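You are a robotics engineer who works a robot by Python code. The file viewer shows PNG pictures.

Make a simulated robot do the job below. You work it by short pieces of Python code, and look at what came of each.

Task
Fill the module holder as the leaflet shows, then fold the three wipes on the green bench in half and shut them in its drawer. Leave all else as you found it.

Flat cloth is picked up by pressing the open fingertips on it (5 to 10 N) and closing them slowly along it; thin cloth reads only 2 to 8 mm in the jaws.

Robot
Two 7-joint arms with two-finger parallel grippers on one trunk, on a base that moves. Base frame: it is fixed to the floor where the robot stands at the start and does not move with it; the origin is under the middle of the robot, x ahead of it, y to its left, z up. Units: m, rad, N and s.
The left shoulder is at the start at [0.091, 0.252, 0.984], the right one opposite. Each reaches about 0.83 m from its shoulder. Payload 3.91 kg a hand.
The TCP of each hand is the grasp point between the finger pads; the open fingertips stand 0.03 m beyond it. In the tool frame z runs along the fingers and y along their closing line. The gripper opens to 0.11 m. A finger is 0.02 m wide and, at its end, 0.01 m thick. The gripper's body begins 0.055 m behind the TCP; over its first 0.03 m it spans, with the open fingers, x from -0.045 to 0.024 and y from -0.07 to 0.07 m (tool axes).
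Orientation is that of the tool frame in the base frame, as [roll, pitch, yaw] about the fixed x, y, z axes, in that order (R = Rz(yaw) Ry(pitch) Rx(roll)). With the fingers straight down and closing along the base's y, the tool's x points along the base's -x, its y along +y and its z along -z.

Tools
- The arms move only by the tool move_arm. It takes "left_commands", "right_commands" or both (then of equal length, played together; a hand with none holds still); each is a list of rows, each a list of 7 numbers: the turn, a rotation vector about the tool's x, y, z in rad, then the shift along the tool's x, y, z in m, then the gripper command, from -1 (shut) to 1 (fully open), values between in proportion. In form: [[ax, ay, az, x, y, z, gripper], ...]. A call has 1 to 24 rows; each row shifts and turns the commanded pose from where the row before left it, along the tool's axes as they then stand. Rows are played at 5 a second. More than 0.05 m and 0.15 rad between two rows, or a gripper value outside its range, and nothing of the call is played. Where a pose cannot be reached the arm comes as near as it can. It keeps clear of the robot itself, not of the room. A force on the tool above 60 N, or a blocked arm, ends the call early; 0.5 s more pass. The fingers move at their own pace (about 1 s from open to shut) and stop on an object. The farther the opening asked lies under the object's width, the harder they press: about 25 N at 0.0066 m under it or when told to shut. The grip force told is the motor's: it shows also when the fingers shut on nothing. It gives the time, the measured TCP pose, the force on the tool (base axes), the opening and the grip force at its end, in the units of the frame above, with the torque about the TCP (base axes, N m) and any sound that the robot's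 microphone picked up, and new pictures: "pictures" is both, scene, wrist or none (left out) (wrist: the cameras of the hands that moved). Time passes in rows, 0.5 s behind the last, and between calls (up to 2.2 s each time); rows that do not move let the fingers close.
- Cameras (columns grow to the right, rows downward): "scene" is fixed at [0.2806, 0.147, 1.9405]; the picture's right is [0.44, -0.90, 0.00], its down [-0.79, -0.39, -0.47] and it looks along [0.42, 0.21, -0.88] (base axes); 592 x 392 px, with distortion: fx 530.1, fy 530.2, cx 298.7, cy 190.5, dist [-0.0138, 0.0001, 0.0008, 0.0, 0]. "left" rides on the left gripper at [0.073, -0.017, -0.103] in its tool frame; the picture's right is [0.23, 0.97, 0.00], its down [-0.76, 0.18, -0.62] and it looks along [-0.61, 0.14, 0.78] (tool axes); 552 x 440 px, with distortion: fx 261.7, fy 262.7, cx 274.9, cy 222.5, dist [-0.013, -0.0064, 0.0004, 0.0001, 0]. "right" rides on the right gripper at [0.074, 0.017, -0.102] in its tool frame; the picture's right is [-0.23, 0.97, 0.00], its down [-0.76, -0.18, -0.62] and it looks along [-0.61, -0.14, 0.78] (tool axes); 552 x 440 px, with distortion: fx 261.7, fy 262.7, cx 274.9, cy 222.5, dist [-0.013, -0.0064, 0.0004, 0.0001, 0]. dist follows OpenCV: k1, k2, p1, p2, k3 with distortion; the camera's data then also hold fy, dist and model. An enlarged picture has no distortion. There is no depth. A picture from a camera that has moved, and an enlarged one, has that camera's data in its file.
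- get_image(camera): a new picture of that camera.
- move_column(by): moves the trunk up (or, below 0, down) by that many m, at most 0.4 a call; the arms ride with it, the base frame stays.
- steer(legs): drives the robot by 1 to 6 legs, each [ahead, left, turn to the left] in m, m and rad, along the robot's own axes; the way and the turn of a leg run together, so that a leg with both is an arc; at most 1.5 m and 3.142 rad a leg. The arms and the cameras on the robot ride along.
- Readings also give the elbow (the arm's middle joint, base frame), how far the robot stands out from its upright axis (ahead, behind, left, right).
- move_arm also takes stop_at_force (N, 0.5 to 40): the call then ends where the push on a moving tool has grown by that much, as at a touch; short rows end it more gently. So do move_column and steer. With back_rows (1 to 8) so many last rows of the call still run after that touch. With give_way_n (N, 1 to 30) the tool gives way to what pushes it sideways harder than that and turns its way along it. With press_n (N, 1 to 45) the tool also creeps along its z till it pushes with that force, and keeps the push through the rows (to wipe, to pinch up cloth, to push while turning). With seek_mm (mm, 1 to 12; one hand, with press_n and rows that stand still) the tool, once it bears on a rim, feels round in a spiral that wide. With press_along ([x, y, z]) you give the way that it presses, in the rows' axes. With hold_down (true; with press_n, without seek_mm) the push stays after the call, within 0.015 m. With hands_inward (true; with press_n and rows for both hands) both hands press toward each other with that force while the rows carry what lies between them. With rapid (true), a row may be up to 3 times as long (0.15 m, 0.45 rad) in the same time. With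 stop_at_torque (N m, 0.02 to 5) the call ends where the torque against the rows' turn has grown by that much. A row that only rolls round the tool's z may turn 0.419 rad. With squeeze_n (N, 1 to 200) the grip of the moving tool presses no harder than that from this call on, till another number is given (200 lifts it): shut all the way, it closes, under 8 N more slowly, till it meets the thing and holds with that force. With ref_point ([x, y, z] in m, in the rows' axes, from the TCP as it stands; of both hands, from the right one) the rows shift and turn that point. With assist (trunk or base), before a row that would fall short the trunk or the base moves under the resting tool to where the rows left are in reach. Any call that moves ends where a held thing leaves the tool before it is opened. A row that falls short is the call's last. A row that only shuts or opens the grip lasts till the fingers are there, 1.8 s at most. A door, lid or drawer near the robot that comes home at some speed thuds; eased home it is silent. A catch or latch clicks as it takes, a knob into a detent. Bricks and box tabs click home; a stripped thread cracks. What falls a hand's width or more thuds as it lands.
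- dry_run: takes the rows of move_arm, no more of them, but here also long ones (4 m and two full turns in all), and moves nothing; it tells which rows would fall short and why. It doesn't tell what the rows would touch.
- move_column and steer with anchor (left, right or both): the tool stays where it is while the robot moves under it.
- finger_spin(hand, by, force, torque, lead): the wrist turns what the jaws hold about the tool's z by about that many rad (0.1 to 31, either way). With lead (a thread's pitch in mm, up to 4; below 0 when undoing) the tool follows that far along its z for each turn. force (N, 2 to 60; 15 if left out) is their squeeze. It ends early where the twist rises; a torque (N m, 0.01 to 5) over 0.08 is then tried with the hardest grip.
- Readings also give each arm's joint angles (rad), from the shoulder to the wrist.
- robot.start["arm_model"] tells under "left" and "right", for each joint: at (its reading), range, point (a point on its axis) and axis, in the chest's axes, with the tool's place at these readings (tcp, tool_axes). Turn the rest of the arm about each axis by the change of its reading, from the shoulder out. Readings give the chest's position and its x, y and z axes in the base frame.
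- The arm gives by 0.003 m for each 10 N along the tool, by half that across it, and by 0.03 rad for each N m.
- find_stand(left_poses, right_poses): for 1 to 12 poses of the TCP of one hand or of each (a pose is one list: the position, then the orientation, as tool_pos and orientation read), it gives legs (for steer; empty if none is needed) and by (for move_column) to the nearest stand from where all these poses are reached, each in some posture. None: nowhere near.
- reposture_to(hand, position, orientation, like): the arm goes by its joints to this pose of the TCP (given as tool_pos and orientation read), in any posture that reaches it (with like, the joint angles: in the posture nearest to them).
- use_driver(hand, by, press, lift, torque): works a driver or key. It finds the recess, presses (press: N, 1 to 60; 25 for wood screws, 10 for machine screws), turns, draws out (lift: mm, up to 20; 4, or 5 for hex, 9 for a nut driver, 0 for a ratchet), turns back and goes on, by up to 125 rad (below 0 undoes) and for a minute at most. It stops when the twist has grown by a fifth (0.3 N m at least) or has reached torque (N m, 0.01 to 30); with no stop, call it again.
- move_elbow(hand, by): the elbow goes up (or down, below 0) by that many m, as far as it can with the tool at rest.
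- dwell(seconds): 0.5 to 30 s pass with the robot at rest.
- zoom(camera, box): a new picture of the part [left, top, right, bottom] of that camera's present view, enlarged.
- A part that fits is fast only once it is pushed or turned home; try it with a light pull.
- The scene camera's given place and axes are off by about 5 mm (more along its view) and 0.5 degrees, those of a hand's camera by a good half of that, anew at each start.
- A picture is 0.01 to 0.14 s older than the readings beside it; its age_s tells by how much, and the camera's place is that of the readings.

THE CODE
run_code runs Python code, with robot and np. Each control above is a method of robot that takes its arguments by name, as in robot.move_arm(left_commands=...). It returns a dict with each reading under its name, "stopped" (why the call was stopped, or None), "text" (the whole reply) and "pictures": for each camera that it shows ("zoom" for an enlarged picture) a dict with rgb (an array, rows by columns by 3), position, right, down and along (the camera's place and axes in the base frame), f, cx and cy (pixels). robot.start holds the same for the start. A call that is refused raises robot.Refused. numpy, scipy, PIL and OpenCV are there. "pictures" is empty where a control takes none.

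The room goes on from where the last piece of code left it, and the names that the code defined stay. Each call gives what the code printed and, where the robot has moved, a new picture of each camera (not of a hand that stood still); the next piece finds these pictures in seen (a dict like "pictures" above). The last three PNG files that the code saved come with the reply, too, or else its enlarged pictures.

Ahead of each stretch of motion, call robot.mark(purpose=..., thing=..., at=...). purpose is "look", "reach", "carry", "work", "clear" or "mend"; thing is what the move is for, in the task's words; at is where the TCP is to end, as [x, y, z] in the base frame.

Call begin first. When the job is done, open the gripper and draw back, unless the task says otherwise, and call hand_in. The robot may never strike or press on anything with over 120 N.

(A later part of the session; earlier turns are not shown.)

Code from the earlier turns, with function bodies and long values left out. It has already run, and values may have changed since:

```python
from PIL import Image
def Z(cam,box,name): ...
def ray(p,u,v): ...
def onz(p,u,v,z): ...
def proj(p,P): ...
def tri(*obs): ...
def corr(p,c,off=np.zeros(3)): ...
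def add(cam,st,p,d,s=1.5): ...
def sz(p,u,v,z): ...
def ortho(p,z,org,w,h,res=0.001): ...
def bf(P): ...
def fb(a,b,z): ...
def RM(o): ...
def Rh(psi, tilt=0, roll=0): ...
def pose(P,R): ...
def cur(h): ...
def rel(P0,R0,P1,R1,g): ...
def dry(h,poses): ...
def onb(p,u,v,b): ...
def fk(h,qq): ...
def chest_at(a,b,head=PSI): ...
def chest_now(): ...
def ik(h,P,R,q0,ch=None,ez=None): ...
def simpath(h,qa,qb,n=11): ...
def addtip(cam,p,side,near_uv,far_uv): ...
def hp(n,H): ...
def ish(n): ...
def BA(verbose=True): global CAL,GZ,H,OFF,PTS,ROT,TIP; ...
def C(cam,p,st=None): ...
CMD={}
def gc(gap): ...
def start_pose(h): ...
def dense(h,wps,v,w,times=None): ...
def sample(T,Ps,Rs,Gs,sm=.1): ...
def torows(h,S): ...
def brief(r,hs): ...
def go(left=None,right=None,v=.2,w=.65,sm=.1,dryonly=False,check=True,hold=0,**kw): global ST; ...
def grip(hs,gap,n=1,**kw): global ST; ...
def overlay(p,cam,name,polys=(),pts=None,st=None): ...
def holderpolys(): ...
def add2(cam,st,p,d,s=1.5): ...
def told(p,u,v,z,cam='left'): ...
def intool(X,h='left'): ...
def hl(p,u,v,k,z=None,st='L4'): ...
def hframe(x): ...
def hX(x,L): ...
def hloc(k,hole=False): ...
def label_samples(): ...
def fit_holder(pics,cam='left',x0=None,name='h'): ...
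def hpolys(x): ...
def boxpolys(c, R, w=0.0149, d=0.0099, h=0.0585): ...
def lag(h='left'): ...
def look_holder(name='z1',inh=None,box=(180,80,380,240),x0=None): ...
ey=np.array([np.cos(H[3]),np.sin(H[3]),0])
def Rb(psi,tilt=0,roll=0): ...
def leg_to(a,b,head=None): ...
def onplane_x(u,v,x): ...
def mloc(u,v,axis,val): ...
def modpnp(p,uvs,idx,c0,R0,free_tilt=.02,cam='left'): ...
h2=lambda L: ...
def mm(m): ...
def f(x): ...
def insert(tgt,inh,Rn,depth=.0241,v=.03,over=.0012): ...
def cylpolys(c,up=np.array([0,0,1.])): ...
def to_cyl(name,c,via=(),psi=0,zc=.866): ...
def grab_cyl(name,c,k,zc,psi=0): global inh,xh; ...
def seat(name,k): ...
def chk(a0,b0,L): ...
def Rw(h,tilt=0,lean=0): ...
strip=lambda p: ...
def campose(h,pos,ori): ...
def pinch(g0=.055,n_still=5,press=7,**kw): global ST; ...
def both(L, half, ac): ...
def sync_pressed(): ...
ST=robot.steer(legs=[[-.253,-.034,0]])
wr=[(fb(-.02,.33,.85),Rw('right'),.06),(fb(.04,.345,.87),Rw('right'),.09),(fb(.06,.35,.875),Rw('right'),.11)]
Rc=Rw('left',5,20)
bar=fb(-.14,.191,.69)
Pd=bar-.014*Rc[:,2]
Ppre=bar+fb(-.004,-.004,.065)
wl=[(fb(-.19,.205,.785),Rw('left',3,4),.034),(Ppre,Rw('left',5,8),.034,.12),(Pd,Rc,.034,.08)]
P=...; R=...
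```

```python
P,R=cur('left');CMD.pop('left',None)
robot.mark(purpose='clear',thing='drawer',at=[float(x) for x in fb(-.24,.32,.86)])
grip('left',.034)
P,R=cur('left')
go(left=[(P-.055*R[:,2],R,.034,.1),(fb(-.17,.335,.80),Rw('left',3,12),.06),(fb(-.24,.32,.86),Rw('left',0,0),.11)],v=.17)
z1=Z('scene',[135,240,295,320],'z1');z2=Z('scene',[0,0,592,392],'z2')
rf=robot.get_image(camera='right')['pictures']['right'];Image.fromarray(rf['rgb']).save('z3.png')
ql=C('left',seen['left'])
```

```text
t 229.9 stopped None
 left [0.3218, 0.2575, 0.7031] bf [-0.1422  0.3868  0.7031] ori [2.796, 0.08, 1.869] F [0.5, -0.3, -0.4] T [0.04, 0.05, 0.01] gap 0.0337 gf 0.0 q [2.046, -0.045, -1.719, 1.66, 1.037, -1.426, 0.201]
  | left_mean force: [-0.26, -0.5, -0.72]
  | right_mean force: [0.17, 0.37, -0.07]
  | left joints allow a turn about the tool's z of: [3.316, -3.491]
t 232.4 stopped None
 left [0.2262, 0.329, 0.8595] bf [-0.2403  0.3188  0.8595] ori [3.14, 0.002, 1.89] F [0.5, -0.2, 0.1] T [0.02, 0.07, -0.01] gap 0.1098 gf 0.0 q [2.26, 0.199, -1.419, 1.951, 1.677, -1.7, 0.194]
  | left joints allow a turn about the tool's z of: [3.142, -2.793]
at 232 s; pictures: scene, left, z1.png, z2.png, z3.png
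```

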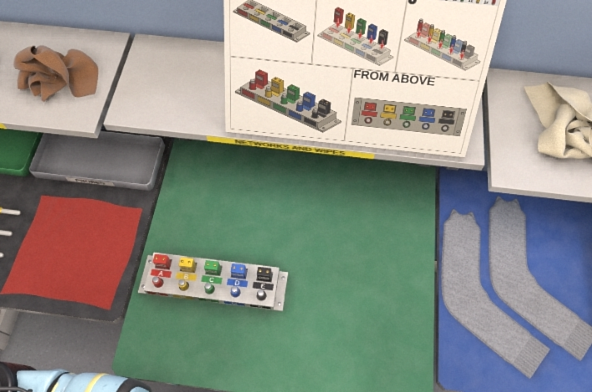

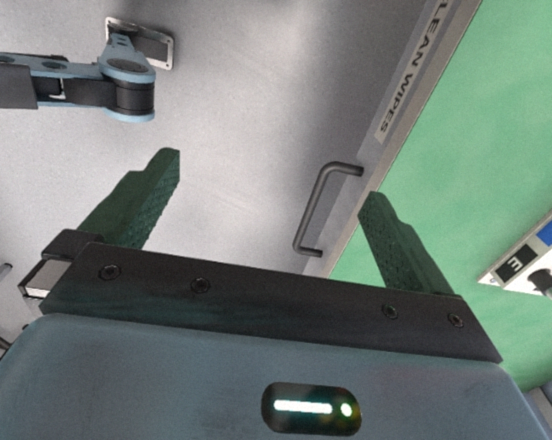

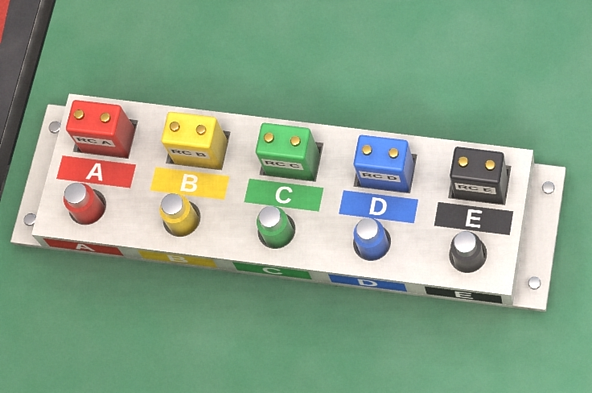

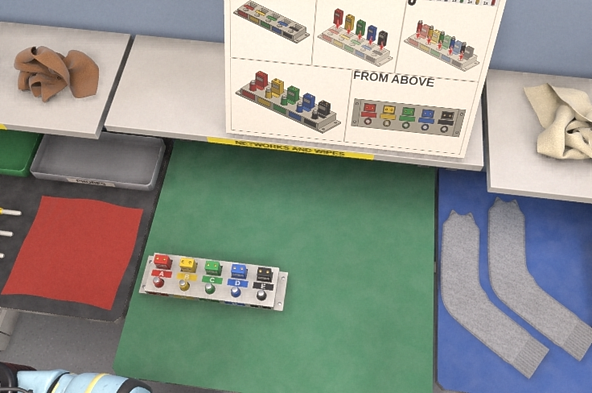

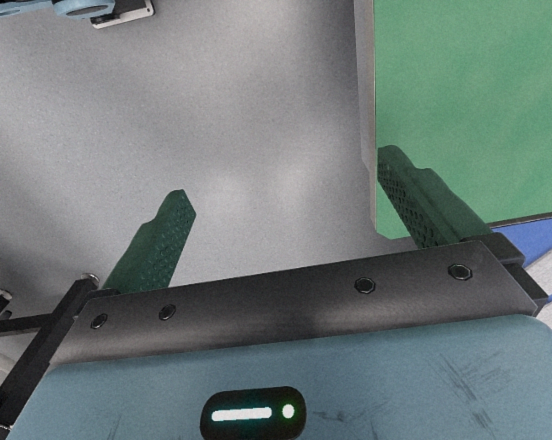

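```python
print([bf(onz(ql,u,v,.69)) for u,v in[(325,172),(311,208),(298,243)]],'start: b 0.390 to 0.394')
```

```text
[array([-0.1597,  0.4125,  0.69  ]), array([-0.1345,  0.4135,  0.69  ]), array([-0.103 ,  0.4153,  0.69  ])] start: b 0.390 to 0.394
at 232 s; pictures: none, as the robot has not moved
```

```python
ql=C('left',robot.get_image(camera='left')['pictures']['left'])
print([bf(onz(ql,u,v,.69)) for u,v in[(325,172),(311,208),(298,243)]])
```

```text
[array([-0.1896,  0.3893,  0.69  ]), array([-0.1371,  0.3894,  0.69  ]), array([-0.0744,  0.3903,  0.69  ])]
at 232 s; pictures: none, as the robot has not moved
```

Request:
hand_in()

```text
Handed in.
```

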